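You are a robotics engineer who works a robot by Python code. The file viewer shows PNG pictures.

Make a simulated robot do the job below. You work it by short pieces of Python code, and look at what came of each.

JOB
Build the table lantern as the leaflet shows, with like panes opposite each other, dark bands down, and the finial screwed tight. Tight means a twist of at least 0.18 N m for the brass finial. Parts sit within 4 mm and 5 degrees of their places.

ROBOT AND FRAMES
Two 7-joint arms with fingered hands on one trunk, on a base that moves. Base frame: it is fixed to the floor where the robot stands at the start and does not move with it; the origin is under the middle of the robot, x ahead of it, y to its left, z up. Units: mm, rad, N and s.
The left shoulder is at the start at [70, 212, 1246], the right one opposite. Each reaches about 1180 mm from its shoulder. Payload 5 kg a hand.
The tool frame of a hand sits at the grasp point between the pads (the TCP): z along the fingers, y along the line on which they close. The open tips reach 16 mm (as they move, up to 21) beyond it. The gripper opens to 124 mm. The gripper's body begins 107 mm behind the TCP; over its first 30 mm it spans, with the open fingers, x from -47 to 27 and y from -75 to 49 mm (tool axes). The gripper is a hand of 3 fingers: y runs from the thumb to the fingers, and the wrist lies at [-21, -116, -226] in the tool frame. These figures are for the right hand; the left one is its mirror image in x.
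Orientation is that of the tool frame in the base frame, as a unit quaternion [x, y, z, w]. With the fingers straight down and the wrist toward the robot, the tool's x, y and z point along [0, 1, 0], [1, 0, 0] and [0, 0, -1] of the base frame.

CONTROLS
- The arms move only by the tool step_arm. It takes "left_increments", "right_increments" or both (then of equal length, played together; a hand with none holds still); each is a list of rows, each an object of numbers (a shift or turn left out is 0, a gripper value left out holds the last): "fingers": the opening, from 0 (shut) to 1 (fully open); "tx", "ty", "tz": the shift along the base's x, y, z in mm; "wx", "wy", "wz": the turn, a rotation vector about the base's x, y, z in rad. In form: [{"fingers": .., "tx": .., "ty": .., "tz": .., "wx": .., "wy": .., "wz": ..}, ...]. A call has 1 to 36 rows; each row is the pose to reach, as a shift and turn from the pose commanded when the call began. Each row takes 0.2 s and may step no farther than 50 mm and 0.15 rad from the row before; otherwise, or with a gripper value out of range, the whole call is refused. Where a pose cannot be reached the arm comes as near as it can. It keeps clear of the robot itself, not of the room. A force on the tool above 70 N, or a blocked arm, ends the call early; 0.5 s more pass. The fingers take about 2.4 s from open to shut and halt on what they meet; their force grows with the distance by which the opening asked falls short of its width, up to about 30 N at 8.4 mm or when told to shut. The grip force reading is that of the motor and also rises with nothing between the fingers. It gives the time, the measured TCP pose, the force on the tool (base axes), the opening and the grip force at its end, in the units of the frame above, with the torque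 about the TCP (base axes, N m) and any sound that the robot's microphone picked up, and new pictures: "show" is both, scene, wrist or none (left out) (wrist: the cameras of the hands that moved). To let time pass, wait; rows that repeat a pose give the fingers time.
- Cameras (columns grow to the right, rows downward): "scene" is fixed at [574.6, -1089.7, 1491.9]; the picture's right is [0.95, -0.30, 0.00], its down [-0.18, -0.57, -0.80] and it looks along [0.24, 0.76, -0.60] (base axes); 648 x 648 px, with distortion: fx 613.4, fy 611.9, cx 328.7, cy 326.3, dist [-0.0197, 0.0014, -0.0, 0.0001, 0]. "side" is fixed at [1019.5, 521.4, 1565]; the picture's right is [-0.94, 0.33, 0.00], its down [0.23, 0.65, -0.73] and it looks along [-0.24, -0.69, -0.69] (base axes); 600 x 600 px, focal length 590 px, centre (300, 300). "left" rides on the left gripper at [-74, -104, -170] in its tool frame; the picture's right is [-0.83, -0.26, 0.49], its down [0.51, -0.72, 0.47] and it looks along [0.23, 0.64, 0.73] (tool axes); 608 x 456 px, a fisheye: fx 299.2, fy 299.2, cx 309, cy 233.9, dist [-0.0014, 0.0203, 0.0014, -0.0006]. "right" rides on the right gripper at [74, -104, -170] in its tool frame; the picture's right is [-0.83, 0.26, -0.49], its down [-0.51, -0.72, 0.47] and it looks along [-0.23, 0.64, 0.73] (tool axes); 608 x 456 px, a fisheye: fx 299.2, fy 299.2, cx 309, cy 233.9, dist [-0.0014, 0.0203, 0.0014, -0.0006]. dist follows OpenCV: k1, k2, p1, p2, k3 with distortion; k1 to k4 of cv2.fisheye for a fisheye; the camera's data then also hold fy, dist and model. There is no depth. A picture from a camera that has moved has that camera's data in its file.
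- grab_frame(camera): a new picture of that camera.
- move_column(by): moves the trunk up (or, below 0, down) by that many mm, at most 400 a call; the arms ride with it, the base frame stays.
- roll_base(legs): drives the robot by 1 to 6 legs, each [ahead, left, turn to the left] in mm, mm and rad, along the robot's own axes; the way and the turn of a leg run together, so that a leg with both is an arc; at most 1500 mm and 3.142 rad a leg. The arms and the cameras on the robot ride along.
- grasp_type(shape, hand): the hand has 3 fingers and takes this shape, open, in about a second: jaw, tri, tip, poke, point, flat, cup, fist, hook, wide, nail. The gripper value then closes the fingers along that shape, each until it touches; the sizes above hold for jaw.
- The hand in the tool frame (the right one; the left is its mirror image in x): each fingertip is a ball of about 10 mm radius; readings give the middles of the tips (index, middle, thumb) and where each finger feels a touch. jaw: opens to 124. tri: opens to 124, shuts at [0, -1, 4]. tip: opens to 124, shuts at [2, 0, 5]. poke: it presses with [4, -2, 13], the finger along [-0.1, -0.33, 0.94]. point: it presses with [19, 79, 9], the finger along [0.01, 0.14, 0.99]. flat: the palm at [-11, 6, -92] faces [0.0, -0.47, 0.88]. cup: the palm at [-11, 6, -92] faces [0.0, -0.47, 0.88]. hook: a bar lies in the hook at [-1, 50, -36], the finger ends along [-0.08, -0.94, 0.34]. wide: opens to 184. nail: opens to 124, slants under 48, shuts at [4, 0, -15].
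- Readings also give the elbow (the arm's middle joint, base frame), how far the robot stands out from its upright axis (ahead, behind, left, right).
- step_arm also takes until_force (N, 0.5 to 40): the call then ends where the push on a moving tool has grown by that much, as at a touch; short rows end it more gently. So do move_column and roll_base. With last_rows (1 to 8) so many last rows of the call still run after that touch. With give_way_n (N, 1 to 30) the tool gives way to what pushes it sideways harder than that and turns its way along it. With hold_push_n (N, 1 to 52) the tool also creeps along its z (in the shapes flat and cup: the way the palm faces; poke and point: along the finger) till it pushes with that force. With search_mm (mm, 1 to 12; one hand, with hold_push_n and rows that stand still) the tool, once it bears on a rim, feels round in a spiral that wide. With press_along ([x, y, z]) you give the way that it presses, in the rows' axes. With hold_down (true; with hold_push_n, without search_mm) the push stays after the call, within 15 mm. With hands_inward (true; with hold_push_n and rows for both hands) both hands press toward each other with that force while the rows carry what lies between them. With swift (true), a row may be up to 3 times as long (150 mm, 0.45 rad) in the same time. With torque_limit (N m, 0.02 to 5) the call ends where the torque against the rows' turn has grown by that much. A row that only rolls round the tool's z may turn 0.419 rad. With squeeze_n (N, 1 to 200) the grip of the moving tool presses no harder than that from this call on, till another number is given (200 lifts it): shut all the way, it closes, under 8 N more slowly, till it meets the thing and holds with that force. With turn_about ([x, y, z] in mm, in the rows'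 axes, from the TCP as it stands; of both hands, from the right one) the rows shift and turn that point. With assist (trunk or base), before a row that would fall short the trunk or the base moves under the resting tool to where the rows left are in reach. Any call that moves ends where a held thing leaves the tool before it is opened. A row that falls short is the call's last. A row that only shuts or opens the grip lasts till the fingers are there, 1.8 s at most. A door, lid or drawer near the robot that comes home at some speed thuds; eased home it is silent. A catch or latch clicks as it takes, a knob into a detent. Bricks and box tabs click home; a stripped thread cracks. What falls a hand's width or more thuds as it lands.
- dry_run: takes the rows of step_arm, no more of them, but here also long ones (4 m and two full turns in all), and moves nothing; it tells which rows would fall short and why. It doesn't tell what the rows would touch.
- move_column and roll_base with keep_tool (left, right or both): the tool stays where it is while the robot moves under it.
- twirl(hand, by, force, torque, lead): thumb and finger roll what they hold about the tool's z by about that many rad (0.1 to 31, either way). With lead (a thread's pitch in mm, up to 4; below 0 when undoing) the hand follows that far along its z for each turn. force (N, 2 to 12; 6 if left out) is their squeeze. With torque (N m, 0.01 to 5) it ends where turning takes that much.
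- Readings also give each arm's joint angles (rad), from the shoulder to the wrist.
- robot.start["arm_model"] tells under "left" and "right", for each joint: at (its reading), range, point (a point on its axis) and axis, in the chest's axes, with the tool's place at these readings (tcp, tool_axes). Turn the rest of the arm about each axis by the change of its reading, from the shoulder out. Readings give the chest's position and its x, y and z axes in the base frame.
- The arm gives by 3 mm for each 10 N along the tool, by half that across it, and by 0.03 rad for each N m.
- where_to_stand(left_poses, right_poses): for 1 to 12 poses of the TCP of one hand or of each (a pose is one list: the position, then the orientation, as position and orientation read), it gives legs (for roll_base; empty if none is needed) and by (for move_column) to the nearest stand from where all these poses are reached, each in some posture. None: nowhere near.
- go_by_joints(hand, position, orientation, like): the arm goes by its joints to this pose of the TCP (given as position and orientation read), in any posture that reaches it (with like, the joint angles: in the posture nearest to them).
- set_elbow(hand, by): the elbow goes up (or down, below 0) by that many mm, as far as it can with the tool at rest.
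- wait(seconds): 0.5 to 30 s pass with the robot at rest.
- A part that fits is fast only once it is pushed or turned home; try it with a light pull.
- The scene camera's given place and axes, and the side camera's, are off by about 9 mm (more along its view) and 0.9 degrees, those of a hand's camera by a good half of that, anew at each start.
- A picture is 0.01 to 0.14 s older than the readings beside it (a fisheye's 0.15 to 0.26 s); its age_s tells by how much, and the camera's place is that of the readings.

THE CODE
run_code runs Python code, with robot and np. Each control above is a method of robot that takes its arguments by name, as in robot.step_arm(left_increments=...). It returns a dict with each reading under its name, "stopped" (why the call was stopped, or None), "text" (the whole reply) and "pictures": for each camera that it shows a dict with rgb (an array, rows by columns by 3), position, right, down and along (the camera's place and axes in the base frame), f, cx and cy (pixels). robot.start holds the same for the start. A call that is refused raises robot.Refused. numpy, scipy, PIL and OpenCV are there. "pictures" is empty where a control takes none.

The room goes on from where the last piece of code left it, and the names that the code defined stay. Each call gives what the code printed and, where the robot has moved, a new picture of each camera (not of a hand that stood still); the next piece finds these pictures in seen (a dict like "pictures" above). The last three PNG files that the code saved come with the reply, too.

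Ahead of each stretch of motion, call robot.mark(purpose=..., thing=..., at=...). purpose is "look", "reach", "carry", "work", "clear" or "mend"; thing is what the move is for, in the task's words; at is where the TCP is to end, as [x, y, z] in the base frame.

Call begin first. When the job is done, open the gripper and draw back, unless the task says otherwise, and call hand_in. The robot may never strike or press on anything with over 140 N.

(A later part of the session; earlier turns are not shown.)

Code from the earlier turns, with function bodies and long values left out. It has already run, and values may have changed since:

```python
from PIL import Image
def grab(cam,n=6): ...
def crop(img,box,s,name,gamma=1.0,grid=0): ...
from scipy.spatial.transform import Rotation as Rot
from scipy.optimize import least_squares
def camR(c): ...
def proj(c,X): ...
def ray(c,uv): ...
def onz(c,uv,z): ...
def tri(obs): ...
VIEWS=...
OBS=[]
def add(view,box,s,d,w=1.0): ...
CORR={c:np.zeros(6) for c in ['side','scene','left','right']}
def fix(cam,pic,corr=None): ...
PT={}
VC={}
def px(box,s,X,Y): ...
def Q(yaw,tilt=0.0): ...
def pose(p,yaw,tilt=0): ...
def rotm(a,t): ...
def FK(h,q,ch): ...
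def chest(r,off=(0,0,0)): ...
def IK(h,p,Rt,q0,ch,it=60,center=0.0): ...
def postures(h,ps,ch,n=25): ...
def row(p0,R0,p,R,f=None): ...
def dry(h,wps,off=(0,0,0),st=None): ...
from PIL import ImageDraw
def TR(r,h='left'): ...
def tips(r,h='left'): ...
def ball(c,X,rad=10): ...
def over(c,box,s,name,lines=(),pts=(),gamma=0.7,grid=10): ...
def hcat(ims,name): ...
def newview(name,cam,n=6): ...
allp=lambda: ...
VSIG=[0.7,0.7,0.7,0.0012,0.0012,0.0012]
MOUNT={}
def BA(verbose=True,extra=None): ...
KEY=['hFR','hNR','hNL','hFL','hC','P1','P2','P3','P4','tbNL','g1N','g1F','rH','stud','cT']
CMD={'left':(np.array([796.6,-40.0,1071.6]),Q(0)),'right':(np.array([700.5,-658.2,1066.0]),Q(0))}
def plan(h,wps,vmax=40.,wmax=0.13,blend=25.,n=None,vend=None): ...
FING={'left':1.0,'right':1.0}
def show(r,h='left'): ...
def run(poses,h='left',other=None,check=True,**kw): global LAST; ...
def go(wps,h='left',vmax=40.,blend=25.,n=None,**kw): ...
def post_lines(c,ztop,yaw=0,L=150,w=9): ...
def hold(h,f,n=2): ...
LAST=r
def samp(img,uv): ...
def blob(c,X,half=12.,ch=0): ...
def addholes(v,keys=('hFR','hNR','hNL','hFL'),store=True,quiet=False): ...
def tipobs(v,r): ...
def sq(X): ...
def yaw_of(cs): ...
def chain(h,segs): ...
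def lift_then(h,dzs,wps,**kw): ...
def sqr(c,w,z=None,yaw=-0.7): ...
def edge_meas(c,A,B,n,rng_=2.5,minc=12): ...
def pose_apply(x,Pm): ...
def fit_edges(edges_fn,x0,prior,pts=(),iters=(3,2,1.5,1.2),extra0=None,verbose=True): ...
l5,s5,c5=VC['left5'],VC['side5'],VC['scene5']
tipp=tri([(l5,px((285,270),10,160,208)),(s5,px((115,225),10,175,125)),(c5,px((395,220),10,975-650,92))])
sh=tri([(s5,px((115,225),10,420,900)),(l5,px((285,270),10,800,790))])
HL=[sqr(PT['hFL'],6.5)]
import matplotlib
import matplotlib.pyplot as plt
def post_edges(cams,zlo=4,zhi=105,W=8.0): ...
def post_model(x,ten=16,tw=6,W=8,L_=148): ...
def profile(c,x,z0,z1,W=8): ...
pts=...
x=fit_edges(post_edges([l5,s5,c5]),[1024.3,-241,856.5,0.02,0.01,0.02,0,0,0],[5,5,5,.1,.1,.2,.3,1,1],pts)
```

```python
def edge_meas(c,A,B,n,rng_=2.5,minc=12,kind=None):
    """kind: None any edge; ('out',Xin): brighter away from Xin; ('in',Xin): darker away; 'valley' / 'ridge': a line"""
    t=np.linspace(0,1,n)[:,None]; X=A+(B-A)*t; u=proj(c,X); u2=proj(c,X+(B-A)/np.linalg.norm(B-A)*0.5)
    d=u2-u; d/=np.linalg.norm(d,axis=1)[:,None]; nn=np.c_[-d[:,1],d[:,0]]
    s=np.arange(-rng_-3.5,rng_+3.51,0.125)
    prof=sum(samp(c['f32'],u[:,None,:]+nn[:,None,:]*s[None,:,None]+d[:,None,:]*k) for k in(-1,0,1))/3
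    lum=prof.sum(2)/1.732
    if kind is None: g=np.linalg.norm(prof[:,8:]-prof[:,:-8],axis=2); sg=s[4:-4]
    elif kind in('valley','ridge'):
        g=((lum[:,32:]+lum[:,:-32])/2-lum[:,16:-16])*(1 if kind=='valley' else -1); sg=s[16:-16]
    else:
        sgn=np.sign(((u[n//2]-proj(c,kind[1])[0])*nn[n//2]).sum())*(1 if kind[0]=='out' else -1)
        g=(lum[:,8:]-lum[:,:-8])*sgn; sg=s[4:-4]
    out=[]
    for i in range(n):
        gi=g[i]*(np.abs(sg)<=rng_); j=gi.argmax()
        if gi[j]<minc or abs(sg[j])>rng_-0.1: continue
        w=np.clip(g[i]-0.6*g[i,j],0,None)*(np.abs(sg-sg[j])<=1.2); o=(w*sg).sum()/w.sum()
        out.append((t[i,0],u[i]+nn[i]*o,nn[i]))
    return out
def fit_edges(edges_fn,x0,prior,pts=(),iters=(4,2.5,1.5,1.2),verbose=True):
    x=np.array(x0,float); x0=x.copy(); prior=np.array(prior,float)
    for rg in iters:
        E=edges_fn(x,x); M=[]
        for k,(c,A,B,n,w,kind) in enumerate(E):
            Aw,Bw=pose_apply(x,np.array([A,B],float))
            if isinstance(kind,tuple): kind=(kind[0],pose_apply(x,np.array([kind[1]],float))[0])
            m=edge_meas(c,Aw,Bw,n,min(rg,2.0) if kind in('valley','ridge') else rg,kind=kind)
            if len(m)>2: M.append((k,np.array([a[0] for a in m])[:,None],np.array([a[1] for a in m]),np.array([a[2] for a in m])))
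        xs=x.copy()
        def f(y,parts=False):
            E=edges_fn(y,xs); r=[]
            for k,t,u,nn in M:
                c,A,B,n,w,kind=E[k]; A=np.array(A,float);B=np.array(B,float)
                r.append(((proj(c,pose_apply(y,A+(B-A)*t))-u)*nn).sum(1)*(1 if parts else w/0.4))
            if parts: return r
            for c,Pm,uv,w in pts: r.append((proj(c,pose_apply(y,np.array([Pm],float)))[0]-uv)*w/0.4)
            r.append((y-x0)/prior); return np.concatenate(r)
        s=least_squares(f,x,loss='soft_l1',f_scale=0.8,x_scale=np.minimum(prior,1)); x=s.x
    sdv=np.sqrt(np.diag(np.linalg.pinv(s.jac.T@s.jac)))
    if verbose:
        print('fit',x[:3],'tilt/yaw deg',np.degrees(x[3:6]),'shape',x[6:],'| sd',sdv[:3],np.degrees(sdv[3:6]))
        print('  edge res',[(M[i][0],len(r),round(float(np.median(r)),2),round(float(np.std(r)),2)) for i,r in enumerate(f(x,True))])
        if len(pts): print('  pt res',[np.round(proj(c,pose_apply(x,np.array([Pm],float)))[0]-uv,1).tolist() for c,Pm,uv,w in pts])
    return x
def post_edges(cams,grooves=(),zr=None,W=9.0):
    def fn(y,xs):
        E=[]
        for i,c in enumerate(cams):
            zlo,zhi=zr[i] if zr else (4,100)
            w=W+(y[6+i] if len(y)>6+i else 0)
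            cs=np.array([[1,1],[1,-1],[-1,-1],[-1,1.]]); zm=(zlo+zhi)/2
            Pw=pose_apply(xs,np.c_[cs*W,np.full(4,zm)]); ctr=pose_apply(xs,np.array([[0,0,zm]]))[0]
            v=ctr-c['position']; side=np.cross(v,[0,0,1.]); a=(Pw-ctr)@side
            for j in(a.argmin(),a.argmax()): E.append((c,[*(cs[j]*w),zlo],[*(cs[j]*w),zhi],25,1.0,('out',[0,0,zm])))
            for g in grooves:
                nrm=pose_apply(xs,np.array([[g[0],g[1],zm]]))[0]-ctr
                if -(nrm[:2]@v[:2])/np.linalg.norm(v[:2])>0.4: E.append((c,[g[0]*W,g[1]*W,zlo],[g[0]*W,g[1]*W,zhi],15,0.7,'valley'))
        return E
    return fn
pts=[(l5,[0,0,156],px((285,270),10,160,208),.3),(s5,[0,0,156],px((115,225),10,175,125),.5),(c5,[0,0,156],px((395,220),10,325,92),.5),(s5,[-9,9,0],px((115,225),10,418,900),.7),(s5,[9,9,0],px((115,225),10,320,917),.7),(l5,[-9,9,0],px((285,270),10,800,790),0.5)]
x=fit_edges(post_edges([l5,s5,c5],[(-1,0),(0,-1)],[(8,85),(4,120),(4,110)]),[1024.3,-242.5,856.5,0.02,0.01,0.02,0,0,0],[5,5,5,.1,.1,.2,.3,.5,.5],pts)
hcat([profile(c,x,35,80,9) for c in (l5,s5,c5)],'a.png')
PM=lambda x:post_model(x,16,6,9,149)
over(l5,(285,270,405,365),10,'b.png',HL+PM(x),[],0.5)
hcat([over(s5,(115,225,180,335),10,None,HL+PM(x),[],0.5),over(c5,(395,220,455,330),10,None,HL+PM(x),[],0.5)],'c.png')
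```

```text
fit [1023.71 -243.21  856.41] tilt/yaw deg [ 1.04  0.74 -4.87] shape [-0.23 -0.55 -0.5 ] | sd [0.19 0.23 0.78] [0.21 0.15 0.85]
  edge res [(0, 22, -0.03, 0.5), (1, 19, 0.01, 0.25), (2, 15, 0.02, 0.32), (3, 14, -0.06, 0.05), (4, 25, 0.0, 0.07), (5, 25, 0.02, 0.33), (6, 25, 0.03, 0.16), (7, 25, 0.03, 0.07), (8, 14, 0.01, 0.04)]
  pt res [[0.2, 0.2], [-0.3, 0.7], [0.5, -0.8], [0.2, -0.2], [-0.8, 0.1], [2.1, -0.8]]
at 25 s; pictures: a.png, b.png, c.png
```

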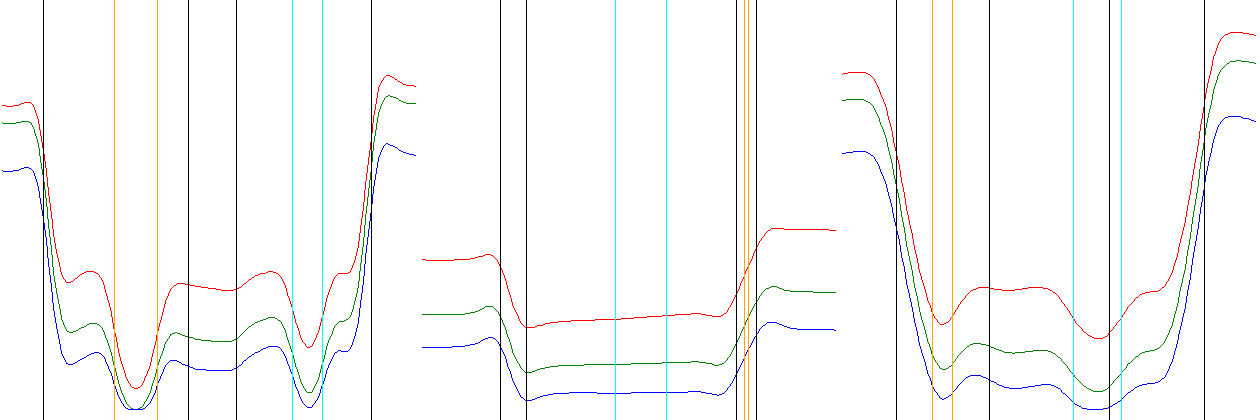

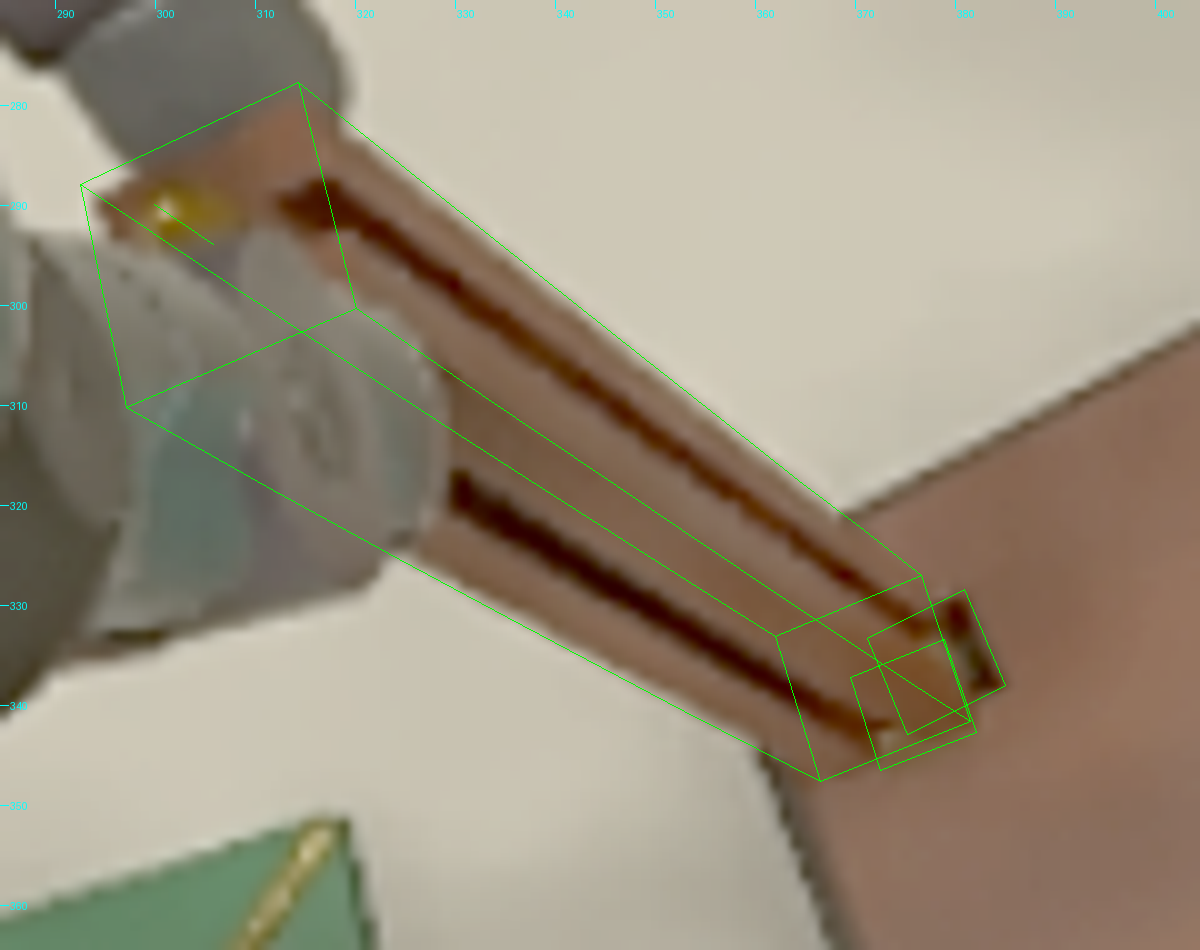

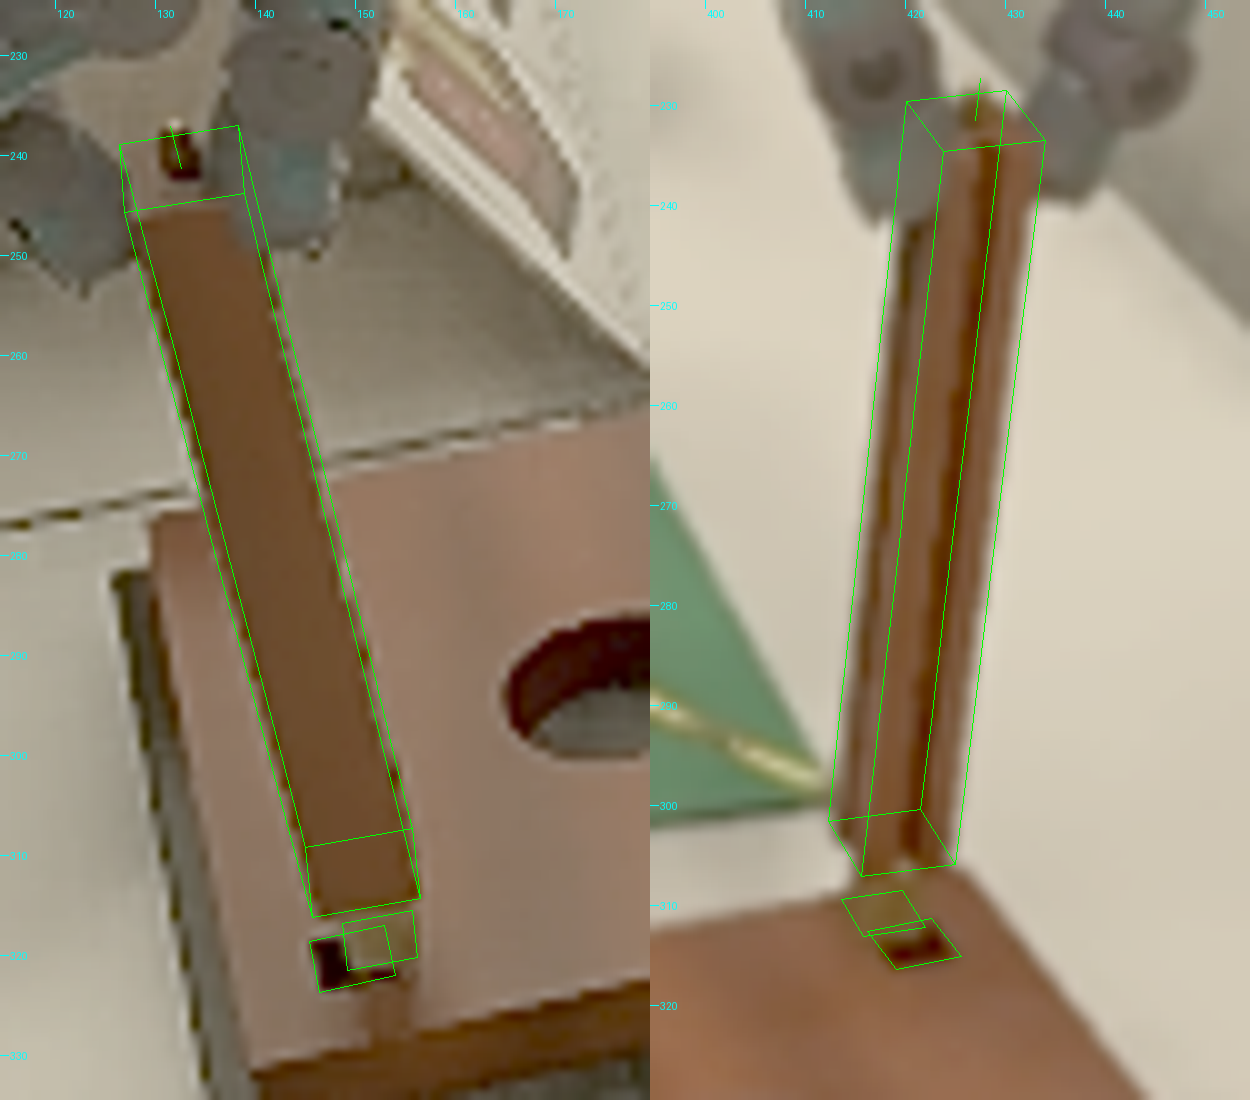

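```python
def Rof(x): return Rot.from_rotvec([x[3],x[4],0])*Rot.from_rotvec([0,0,x[5]])
def corr(x,foot,target,yaw,h='left',k=1.0,tilt=(0,0)):
    """hand pose that takes the model point foot to target with the model upright at yaw"""
    f=pose_apply(x,np.array([foot],float))[0]
    D=Rot.from_rotvec(np.radians([tilt[0],tilt[1],0]))*Rot.from_euler('z',yaw,degrees=True)*Rof(x).inv(); D=Rot.from_rotvec(D.as_rotvec()*k)
    p,R=CMD[h]; print('foot now',f,'-> shift',np.array(target)-f,'turn',np.degrees(D.as_rotvec()))
    return np.array(target)+D.apply(p-f),D*R
H=PT['hFL']
p,R=corr(x,[0,0,-17],[H[0],H[1],H[2]+3.5],-0.9)
r=go([(p,R)],n=3)
def look(tag,cams=('left','side','scene'),n=5):
    return [newview(c+tag,c,n) for c in cams]
def relock(v,keys,kind='hole'):
    """shift a hand view so that the seen sockets land on their known places"""
    c=VC[v]; obs=[(PT[k],proj(c,blob(c,PT[k]))[0]) for k in keys]
    cam,pic=VIEWS[v]
    def f(d):
        cc=fix(cam,pic,np.r_[CORR[cam],d])
        return np.r_[np.concatenate([(proj(cc,X)[0]-u)/0.15 for X,u in obs]),d/np.array(VSIG)]
    s=least_squares(f,np.zeros(6),x_scale=VSIG); VC[v]=fix(cam,pic,np.r_[CORR[cam],s.x])
    print('relock',s.x[:3],np.degrees(s.x[3:]),'res',s.fun[:-6]*0.15); return VC[v]
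l6,s6,c6=look('6'); l6=relock('left6',('hFR','hNR','hNL'))
x=fit_edges(post_edges([l6,s6,c6],[(-1,0),(0,-1)],[(8,85),(4,120),(4,110)]),[H[0],H[1],H[2]+20.5,0,0,-0.015,-0.25,-0.5,-0.5],[5,5,1,.1,.1,.2,.1,.2,.2])
print(pose_apply(x,np.array([[0,0,-17.]]))[0]-H)
over(l6,(285,270,405,365),10,'b.png',HL+PM(x),[],0.5)
hcat([over(s6,(115,225,180,335),10,None,HL+PM(x),[],0.5),over(c6,(395,220,455,330),10,None,HL+PM(x),[],0.5)],'c.png')
```

```text
foot now [1023.49 -242.91  839.42] -> shift [ 5.26 -3.31 -1.45] turn [-1.01 -0.78  3.97]
t 25.6 stopped: None | pos [1035.  -244.5 1003.1] cmd [1034.92 -245.12 1001.66] rot err [0.03 0.14 0.03] 
   F [0.6, -0.3, -0.2] T [0.0, 0.0, -0.01] open 5.9 grip 15.2 tips [[-3.2, 10.3, 5.0], [13.5, -3.8, -70.6], [-0.6, -17.3, 4.2]] q [1.773, 0.229, -1.211, 1.367, 0.681, -1.473, 1.073] elbow [674.4, 131.9, 1138.2]
   >> left_touch: [[-3.5, 4.2, 4.3], -, [-1.2, -9.2, 1.4]]
   >> left joints allow a turn about the tool's z of: [2.094, -1.745]
relock [-0.89  0.02 -1.19] [ 0.   -0.05  0.15] res [ 0.26  0.01 -0.21  0.2   0.01 -0.2 ]
fit [1028.96 -247.5   854.97] tilt/yaw deg [-0.02  0.01 -0.85] shape [-0.28 -0.34 -0.46] | sd [0.17 0.24 1.  ] [0.21 0.14 0.8 ]
  edge res [(0, 17, -0.03, 0.37), (1, 22, 0.03, 0.08), (2, 15, -0.06, 0.24), (3, 15, -0.03, 0.11), (4, 25, 0.01, 0.06), (5, 25, -0.04, 0.06), (6, 25, -0.1, 0.11), (7, 25, -0.09, 0.1), (8, 15, 0.46, 0.13), (9, 15, -0.12, 0.23)]
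[ 0.21 -1.29  3.5 ]
at 26 s; pictures: scene, left, side, b.png, c.png
```

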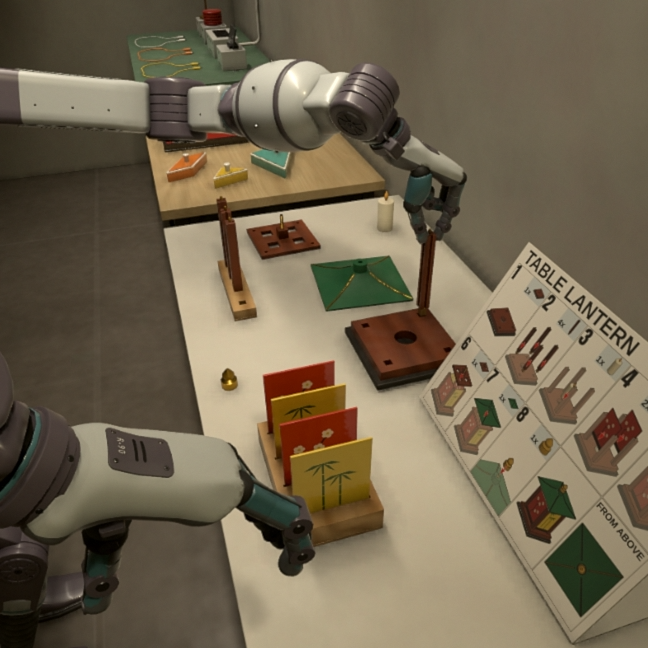

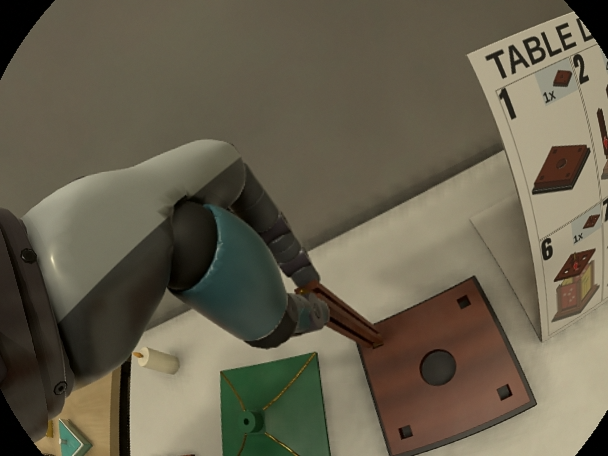

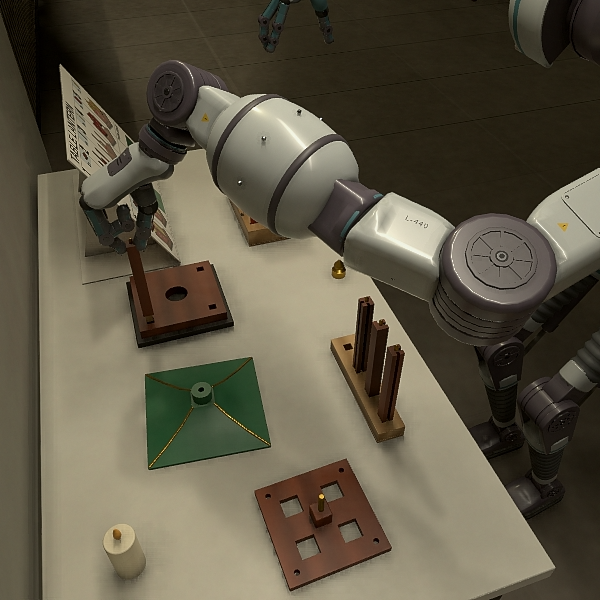

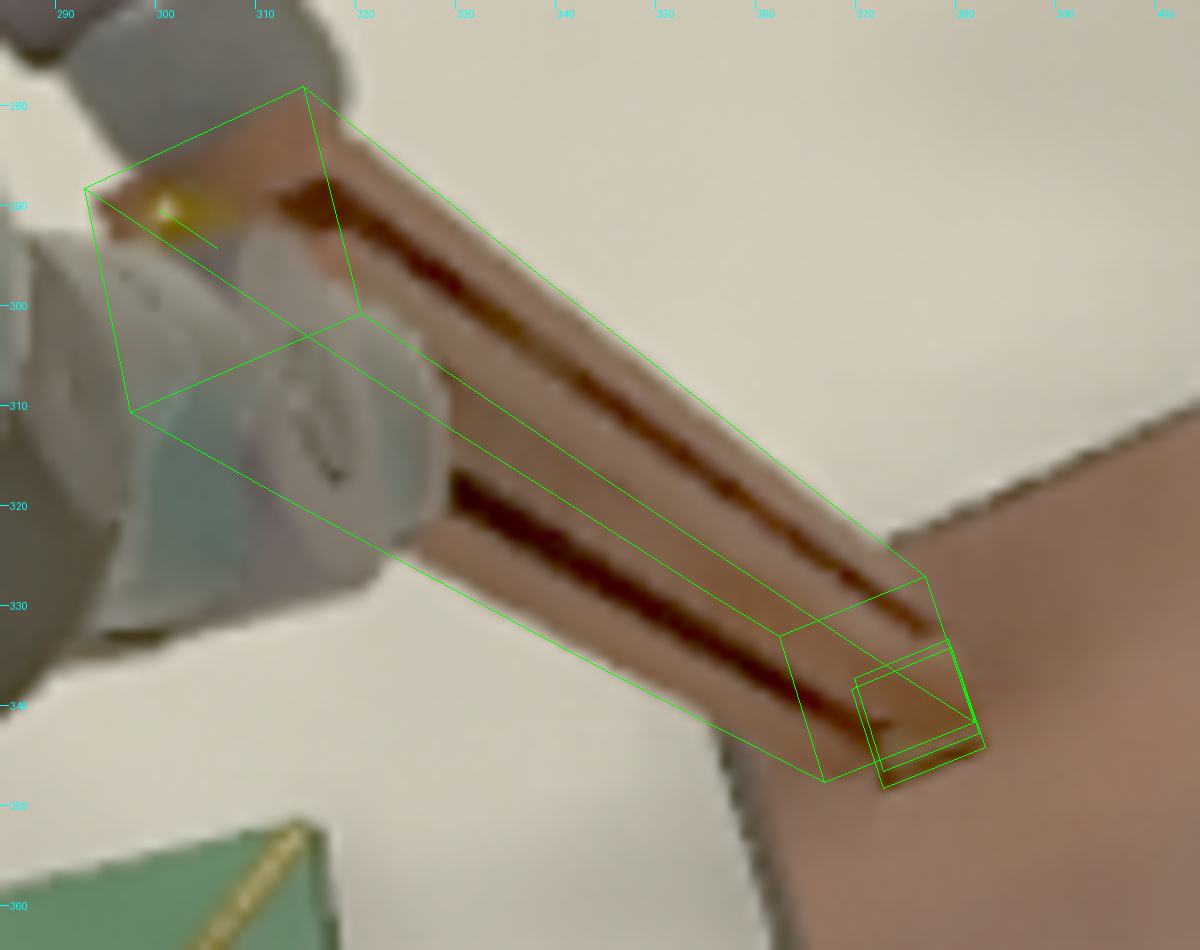

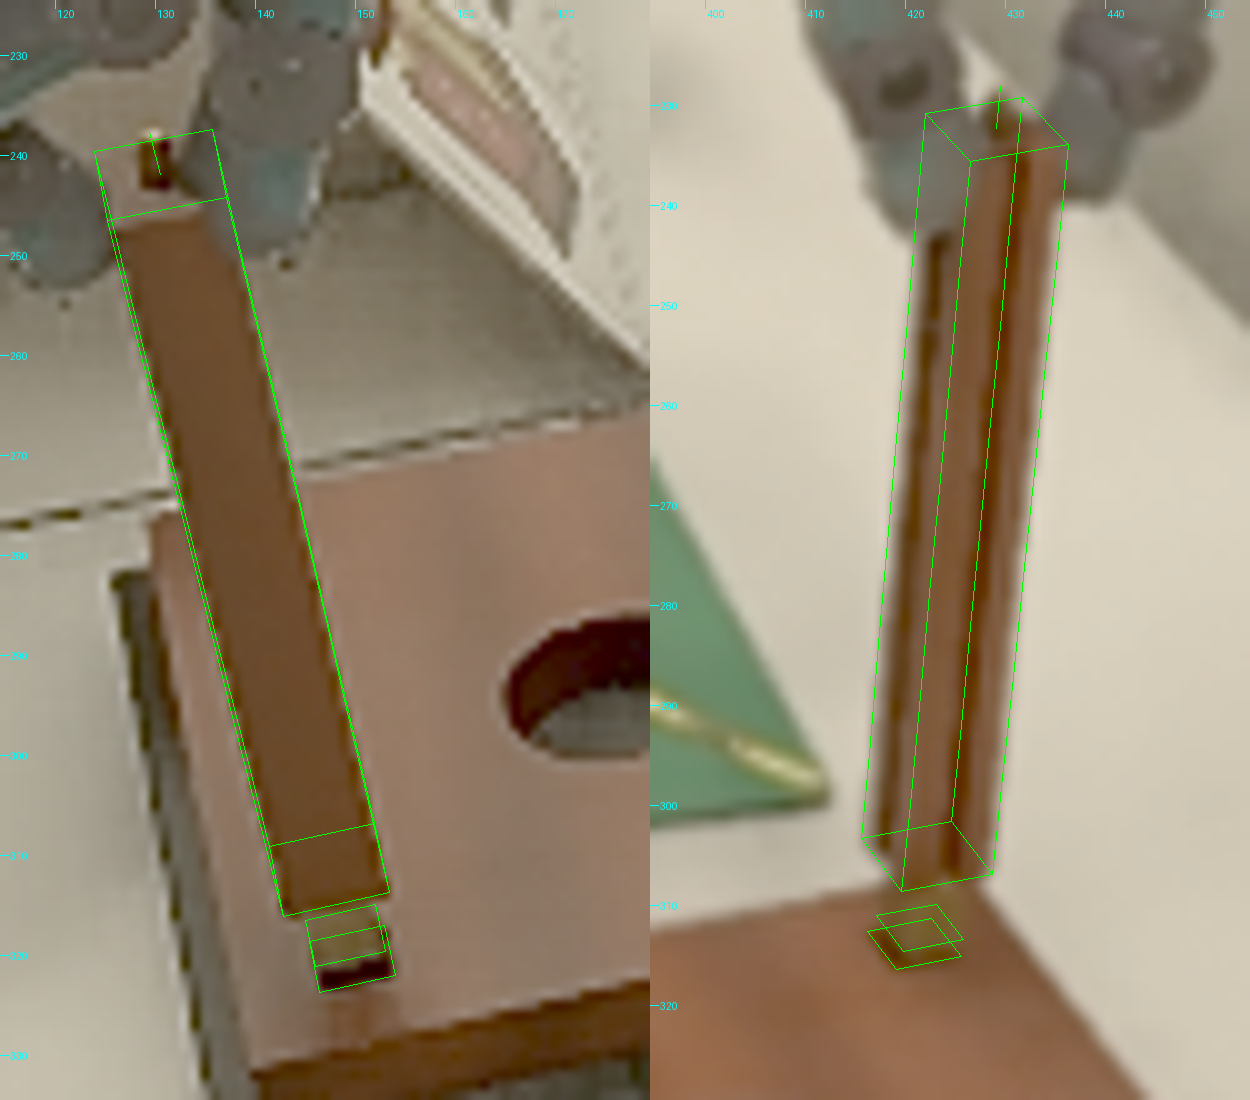

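```python
def lower(dxy,steps,force,h='left',**kw):
    p,R=CMD[h]; z0=TR(LAST,h)[0][2]
    r=run([(p+[dxy[0],dxy[1],-d],R,FING[h]) for d in steps],h,until_force=force,**kw)
    print('went down',z0-TR(r,h)[0][2]); return r
robot.mark(purpose='carry',thing='first post',at=[1035,-244,981])
keep=CMD['left']
r=lower((-0.2,1.1),[0.5,2,4,6,8,11,14,17,19,21,23,25],4)
```

```text
t 28.5 stopped: stopped in row 12 (left hand): the force on the tool changed by as much as was asked; the commanded pose now lies on the row's line, as far along as the tool got | pos [1034.5 -242.8  984. ] cmd [1034.5 -242.8  984. ] rot err [0. 0. 0.] 
   F [0.2, 0.7, 0.0] T [-0.01, 0.03, 0.01] open 5.9 grip 15.4 tips [[-3.2, 10.3, 5.0], [13.5, -3.8, -70.6], [-0.6, -17.3, 4.2]] q [1.751, 0.232, -1.215, 1.367, 0.661, -1.456, 1.077] elbow [669.8, 135.1, 1126.1]
   >> left_touch: [[-3.1, 3.6, 4.9], -, [-1.6, -9.1, 2.0]]
   >> left joints allow a turn about the tool's z of: [2.094, -1.571]
   >> stopped in row 12 (left hand): the force on the tool changed by as much as was asked; the commanded pose now lies on the row's line, as far along as the tool got
went down 19.100000000000023
at 28 s; pictures: scene, left, side
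```

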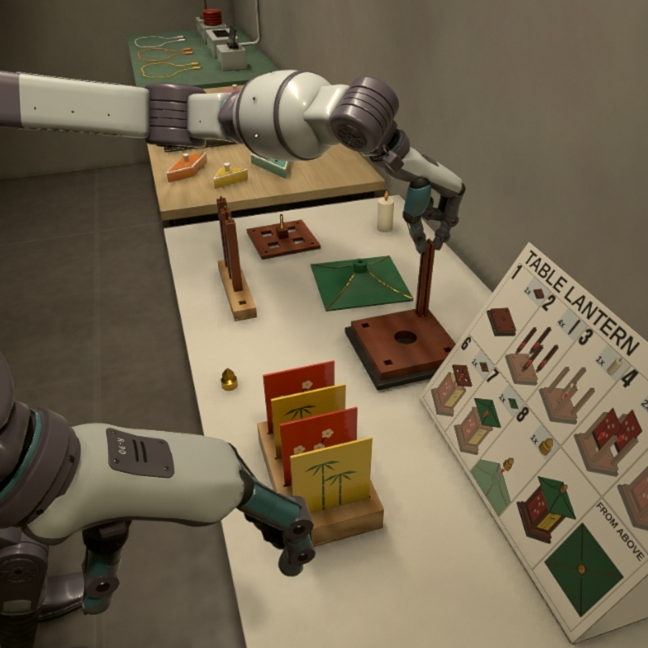

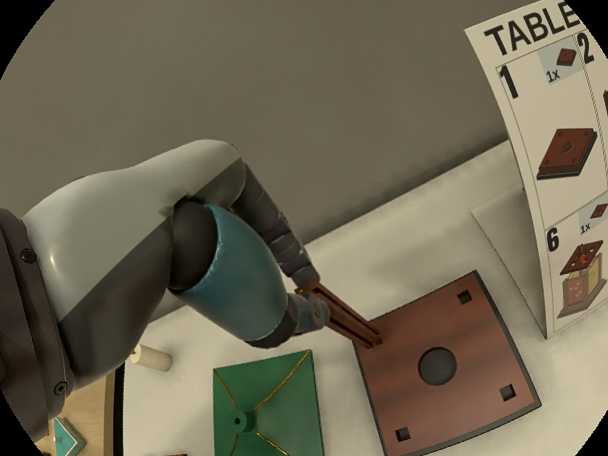

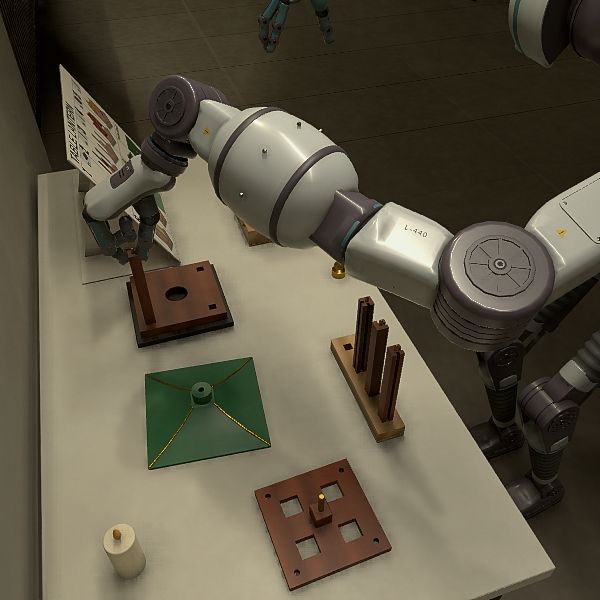

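```python
l7,s7,c7=look('7'); l7=relock('left7',('hFR','hNR','hNL'))
print(VIEWS['left7'][1]['position']-TR(LAST)[1].apply(MOUNT['left']['position']))
x=fit_edges(post_edges([l7,s7,c7],[(-1,0),(0,-1)],[(8,85),(4,120),(4,110)]),[H[0],H[1],H[2],0,0,-0.015,-0.25,-0.5,-0.5],[5,5,1,.1,.1,.2,.1,.2,.2])
print(x[:3]-H)
PM=lambda x:post_model(x,0,6,8.7,149)
over(l7,(285,270,405,365),10,'b.png',PM(x),[],0.5)
hcat([over(s7,(115,225,180,335),10,None,PM(x),[],0.5),over(c7,(395,220,455,330),10,None,PM(x),[],0.5)],'c.png')
hcat([over(s7,(130,300,170,335),14,None,[],[],0.6),over(c7,(400,295,440,330),14,None,[],[],0.6)],'a.png')
```

```text
relock [ 0.92  0.54 -1.48] [-0.02  0.05 -0.04] res [-0.02  0.03 -0.19 -0.04  0.18  0.  ]
[1034.41 -244.49  983.79]
fit [1028.55 -246.51  834.47] tilt/yaw deg [ 0.18  0.3  -0.82] shape [-0.26 -0.36 -0.44] | sd [0.18 0.23 1.  ] [0.21 0.14 0.82]
  edge res [(0, 19, -0.02, 0.44), (1, 20, 0.01, 0.2), (2, 15, -0.13, 0.43), (3, 15, -0.06, 0.16), (4, 25, 0.04, 0.09), (5, 25, 0.02, 0.09), (6, 25, -0.02, 0.13), (7, 25, 0.03, 0.27), (8, 15, 0.52, 0.15), (9, 14, -0.07, 0.09)]
[-0.2  -0.29 -0.  ]
at 28 s; pictures: b.png, c.png, a.png
```

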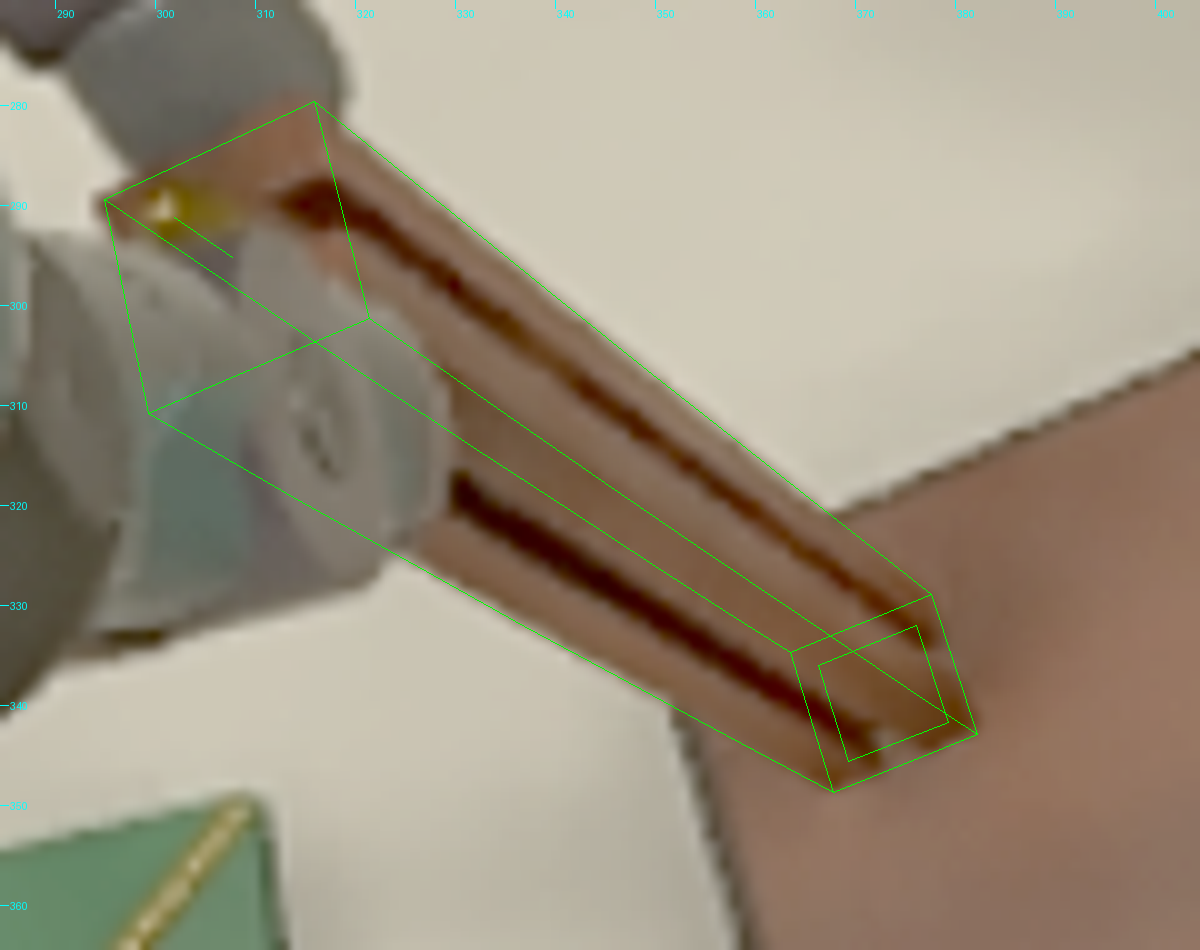

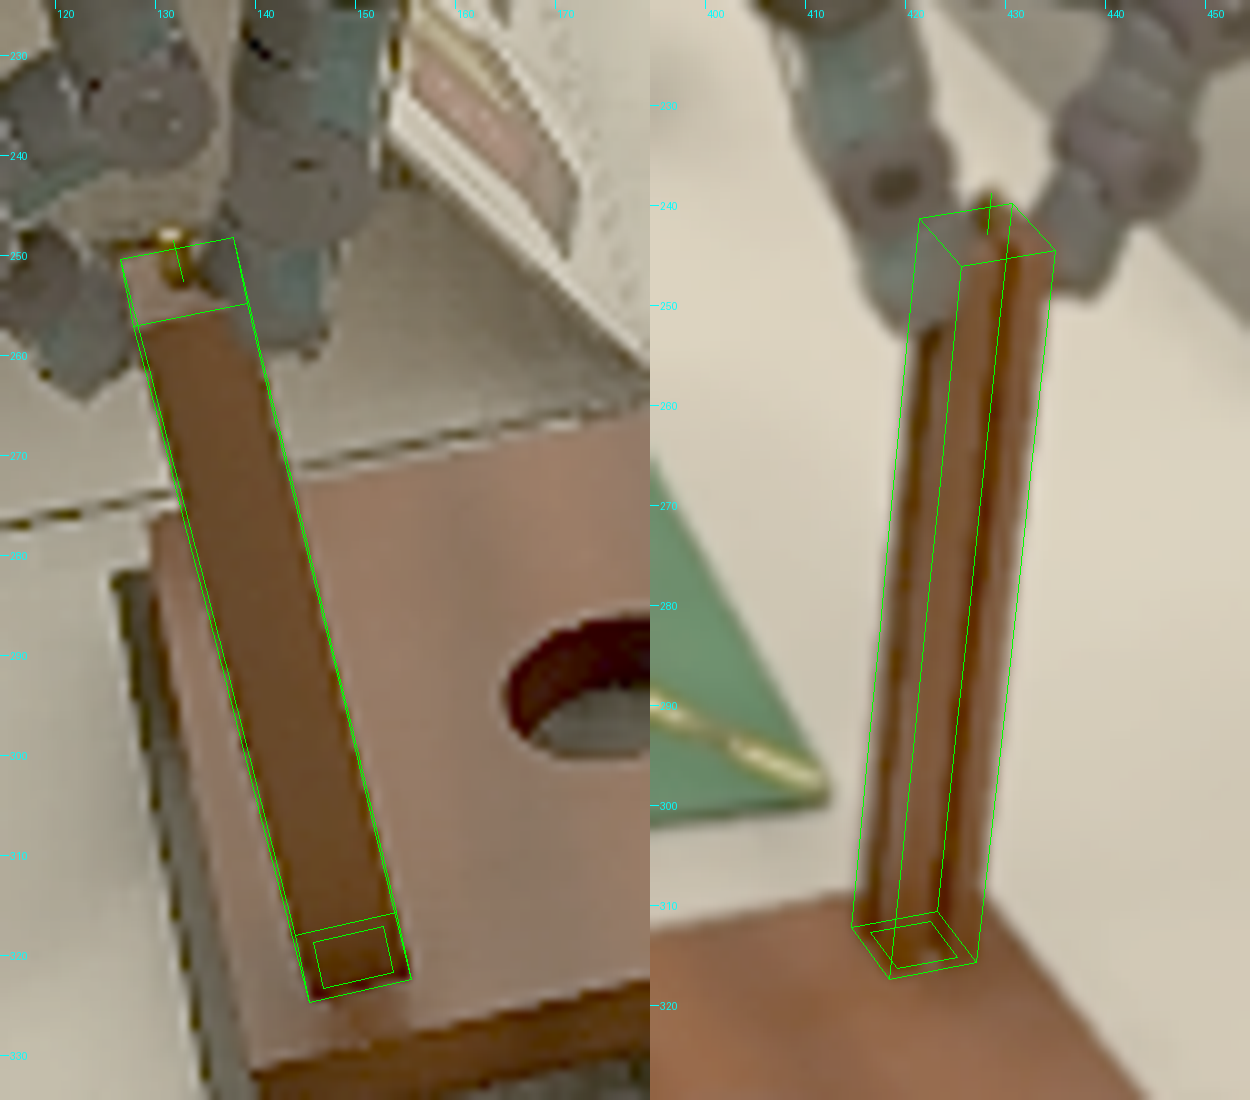

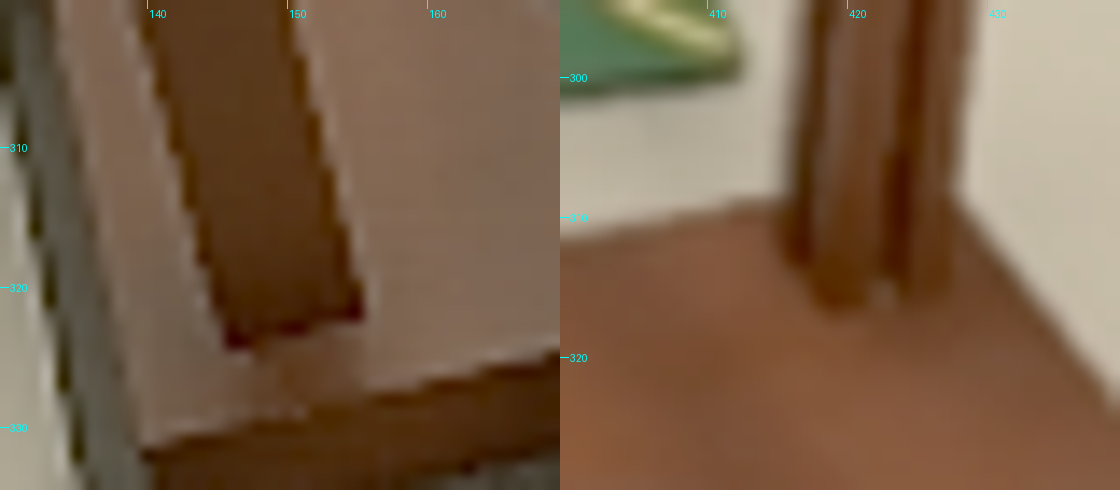

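```python
robot.mark(purpose='work',thing='first post',at=[1034.5,-243.5,981])
r=lower((0,0),[1.5,3,4,4,4],12)
```

```text
t 29.6 stopped: None | pos [1034.2 -243.7  981.7] cmd [1034.5 -242.8  980. ] rot err [-0.16 -0.16  0.16] 
   F [-0.1, 0.1, 6.7] T [-0.01, 0.0, 0.06] open 6.9 grip 15.6 tips [[-3.2, 10.3, 5.0], [13.5, -3.8, -70.6], [-1.1, -15.7, 2.3]] q [1.747, 0.23, -1.215, 1.365, 0.658, -1.454, 1.077] elbow [670.5, 135.6, 1123.4]
   >> left_mean force: [0.4, 0.04, 7.24]
   >> left_touch: [[-3.0, 3.8, 4.9], -, [-0.8, -9.3, 1.8]]
   >> left joints allow a turn about the tool's z of: [2.094, -1.571]
went down 2.2999999999999545
at 30 s; pictures: scene, side
```

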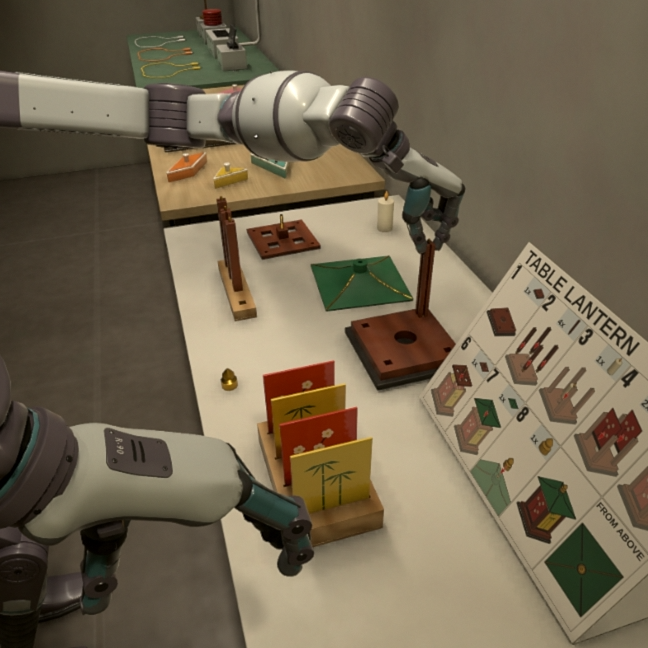

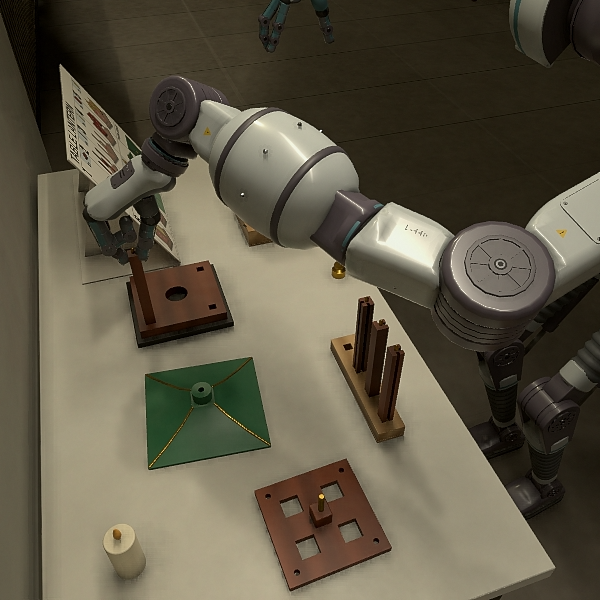

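```python
RK={}
for k,gr in (('P4',[(-1,0),(0,1)]),('P3',[(-1,0),(0,-1)]),('P2',[(1,0),(0,1)])):
    P_=PT[k]; cams=[VC['left0'],VC['side0']]
    pts=[(VC[v],[0,0,157],uv,0.6) for v,kk,uv,w in OBS if kk==k]
    RK[k]=fit_edges(post_edges(cams[:1],gr,[(15,140)],8.7),[P_[0],P_[1],P_[2]-157,0,0,-0.018,0],[3,3,2,.002,.002,.1,.3],pts,iters=(2,1.5,1.2))
c=VC['left0']
over(c,(350,150,520,320),7,'a.png',sum([PM(RK[k]) for k in RK],[]))
```

```text
fit [728.03  65.27 825.4 ] tilt/yaw deg [0.06 0.01 1.71] shape [0.24] | sd [0.67 0.17 1.13] [0.09 0.11 1.29]
  edge res [(0, 25, -0.02, 0.09), (1, 25, 0.0, 0.2), (2, 15, -0.07, 0.26)]
  pt res [[0.1, -0.8], [-0.0, 1.2], [-0.5, 0.7], [-0.5, 0.5]]
fit [727.24  14.89 826.13] tilt/yaw deg [-0.02  0.   -2.29] shape [0.15] | sd [0.53 0.16 0.72] [0.08 0.11 1.15]
  edge res [(0, 25, -0.02, 0.11), (1, 25, 0.01, 0.12), (2, 15, 0.07, 0.14)]
  pt res [[-0.1, 0.2], [0.0, 0.2], [-0.3, 0.0], [-0.4, 0.1]]
fit [726.51 -35.49 826.38] tilt/yaw deg [-0.06  0.02 -0.64] shape [-0.] | sd [0.51 0.28 0.83] [0.1  0.11 3.74]
  edge res [(0, 25, 0.02, 0.14), (1, 25, 0.01, 0.14)]
  pt res [[0.1, 0.3], [0.0, -0.4], [-0.4, 0.4], [-0.3, -0.2]]
at 30 s; pictures: a.png
```

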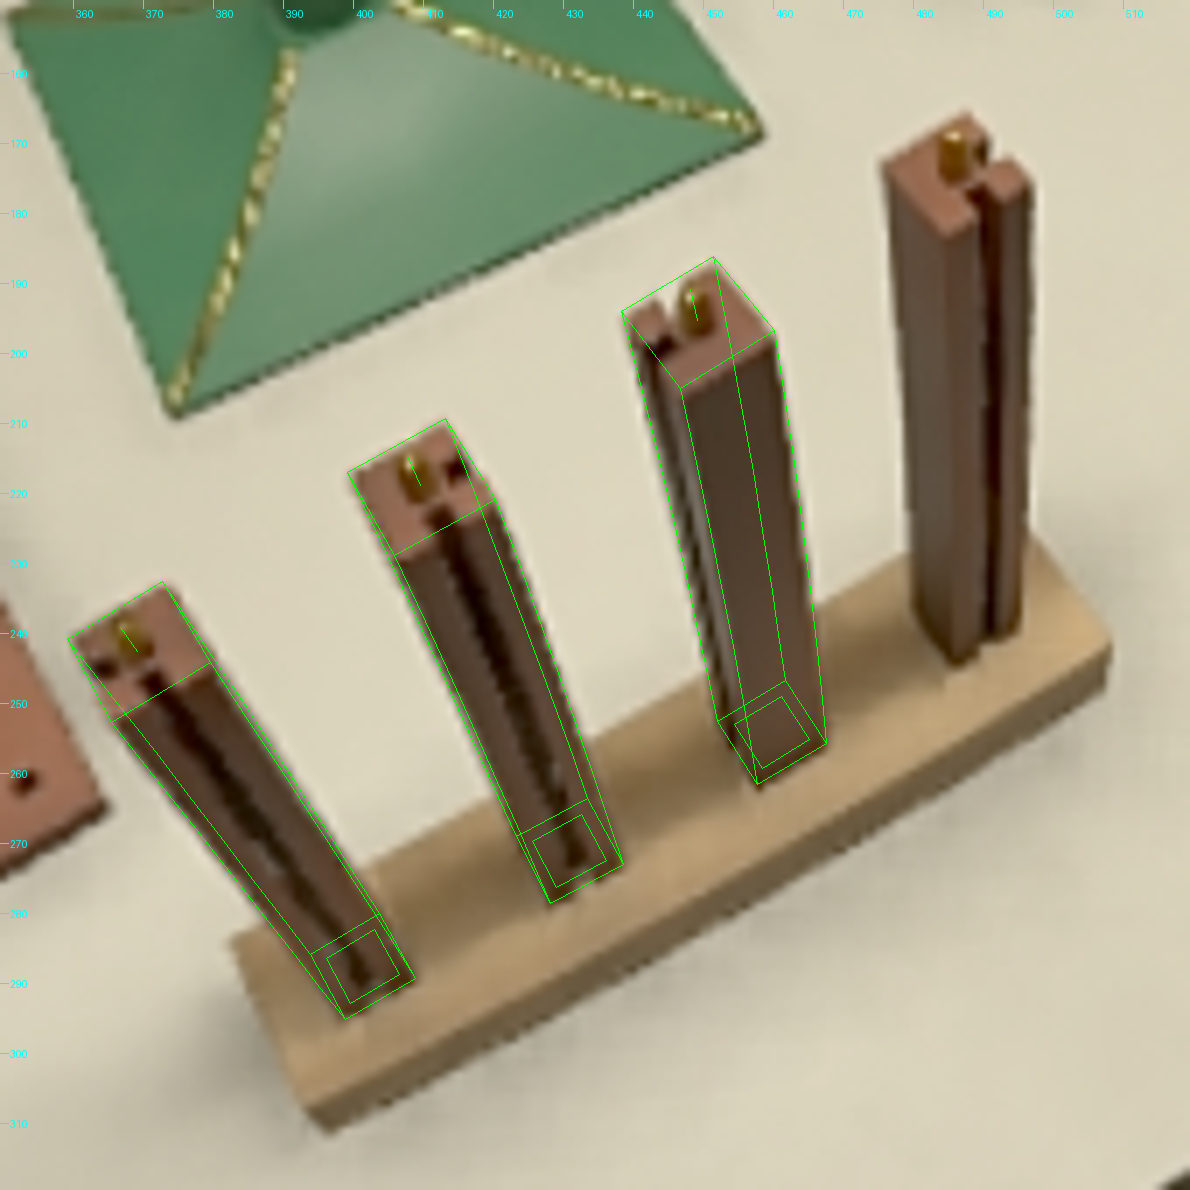

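```python
def release(thing,f=0.36,up=42,h='left',unload=1.5,nopen=1):
    p,R=CMD[h]
    robot.mark(purpose='clear',thing=thing,at=list(map(float,p+[0,0,up])))
    a=[(p+[0,0,unload],R,f)]*2
    a+=[(p+[0,0,unload+(up-unload)*t],R,f) for t in (0.15,0.45,0.8,1.0)]
    return run(a,h)
r=release('first post')
def grasp_pose(c,yaw,z,off=(-2.5,-4.0)):
    R=Q(yaw); p=np.array([c[0],c[1],z])-R.apply([off[0],off[1],0]); return p,R
g,R=grasp_pose(RK['P4'],3,951)
robot.mark(purpose='reach',thing='second post',at=g.tolist())
a=plan('left',[(g+[15,-12,75],R,0.36),(g+[0,0,45],R,0.36),(g,R,0.28)],blend=18,vmax=38)
a+=[(a[-1][0],a[-1][1],0.0)]*2
print(np.array([x[0] for x in a]))
r=run(a,squeeze_n=20)
```

```text
t 31.3 stopped: None | pos [1033.9 -242.8 1019.7] cmd [1034.5 -242.8 1022. ] rot err [-0.08  0.08  0.08] 
   F [-0.4, 0.2, 0.3] T [0.01, -0.03, 0.03] open 45.7 grip 0.1 tips [[-0.9, 31.7, 5.5], [13.2, -5.2, -57.8], [0.4, -33.7, 3.1]] q [1.782, 0.225, -1.183, 1.374, 0.681, -1.501, 1.056] elbow [671.0, 131.3, 1140.3]
   >> left joints allow a turn about the tool's z of: [2.094, -1.745]
[[1026.03 -234.   1022.12]
 [1005.47 -212.64 1022.4 ]
 [ 981.28 -187.51 1022.74]
 [ 957.09 -162.38 1023.08]
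 [ 932.9  -137.25 1023.41]
 [ 908.7  -112.12 1023.75]
 [ 884.51  -86.99 1024.09]
 [ 860.32  -61.86 1024.42]
 [ 836.13  -36.72 1024.76]
 [ 811.94  -11.59 1025.1 ]
 [ 787.75   13.54 1025.43]
 [ 763.56   38.67 1025.77]
 [ 742.62   59.22 1015.93]
 [ 732.42   67.56  985.69]
 [ 731.89   67.98  959.72]
 [ 731.89   67.98  951.  ]
 [ 731.89   67.98  951.  ]
 [ 731.89   67.98  951.  ]]
t 36.5 stopped: None | pos [730.6  66.6 949.3] cmd [731.89  67.98 951.  ] rot err [-0.07 -0.41 -0.08] 
   F [-0.1, 0.2, 0.0] T [0.0, -0.02, 0.02] open 11.4 grip 20.6 tips [[-4.0, 13.0, 4.8], [12.9, -4.6, -63.4], [0.0, -14.5, 2.2]] q [1.419, 1.119, -1.075, 2.386, 0.73, -1.482, 1.225] elbow [415.1, 474.2, 1122.0]
   >> left_mean force: [-0.08, -0.1, 0.14]
   >> left_touch: [[-3.7, 6.8, 5.0], -, [-1.2, -11.4, 3.0]]
   >> left joints allow a turn about the tool's z of: [4.189, -1.571]
at 37 s; pictures: scene, left, side
```

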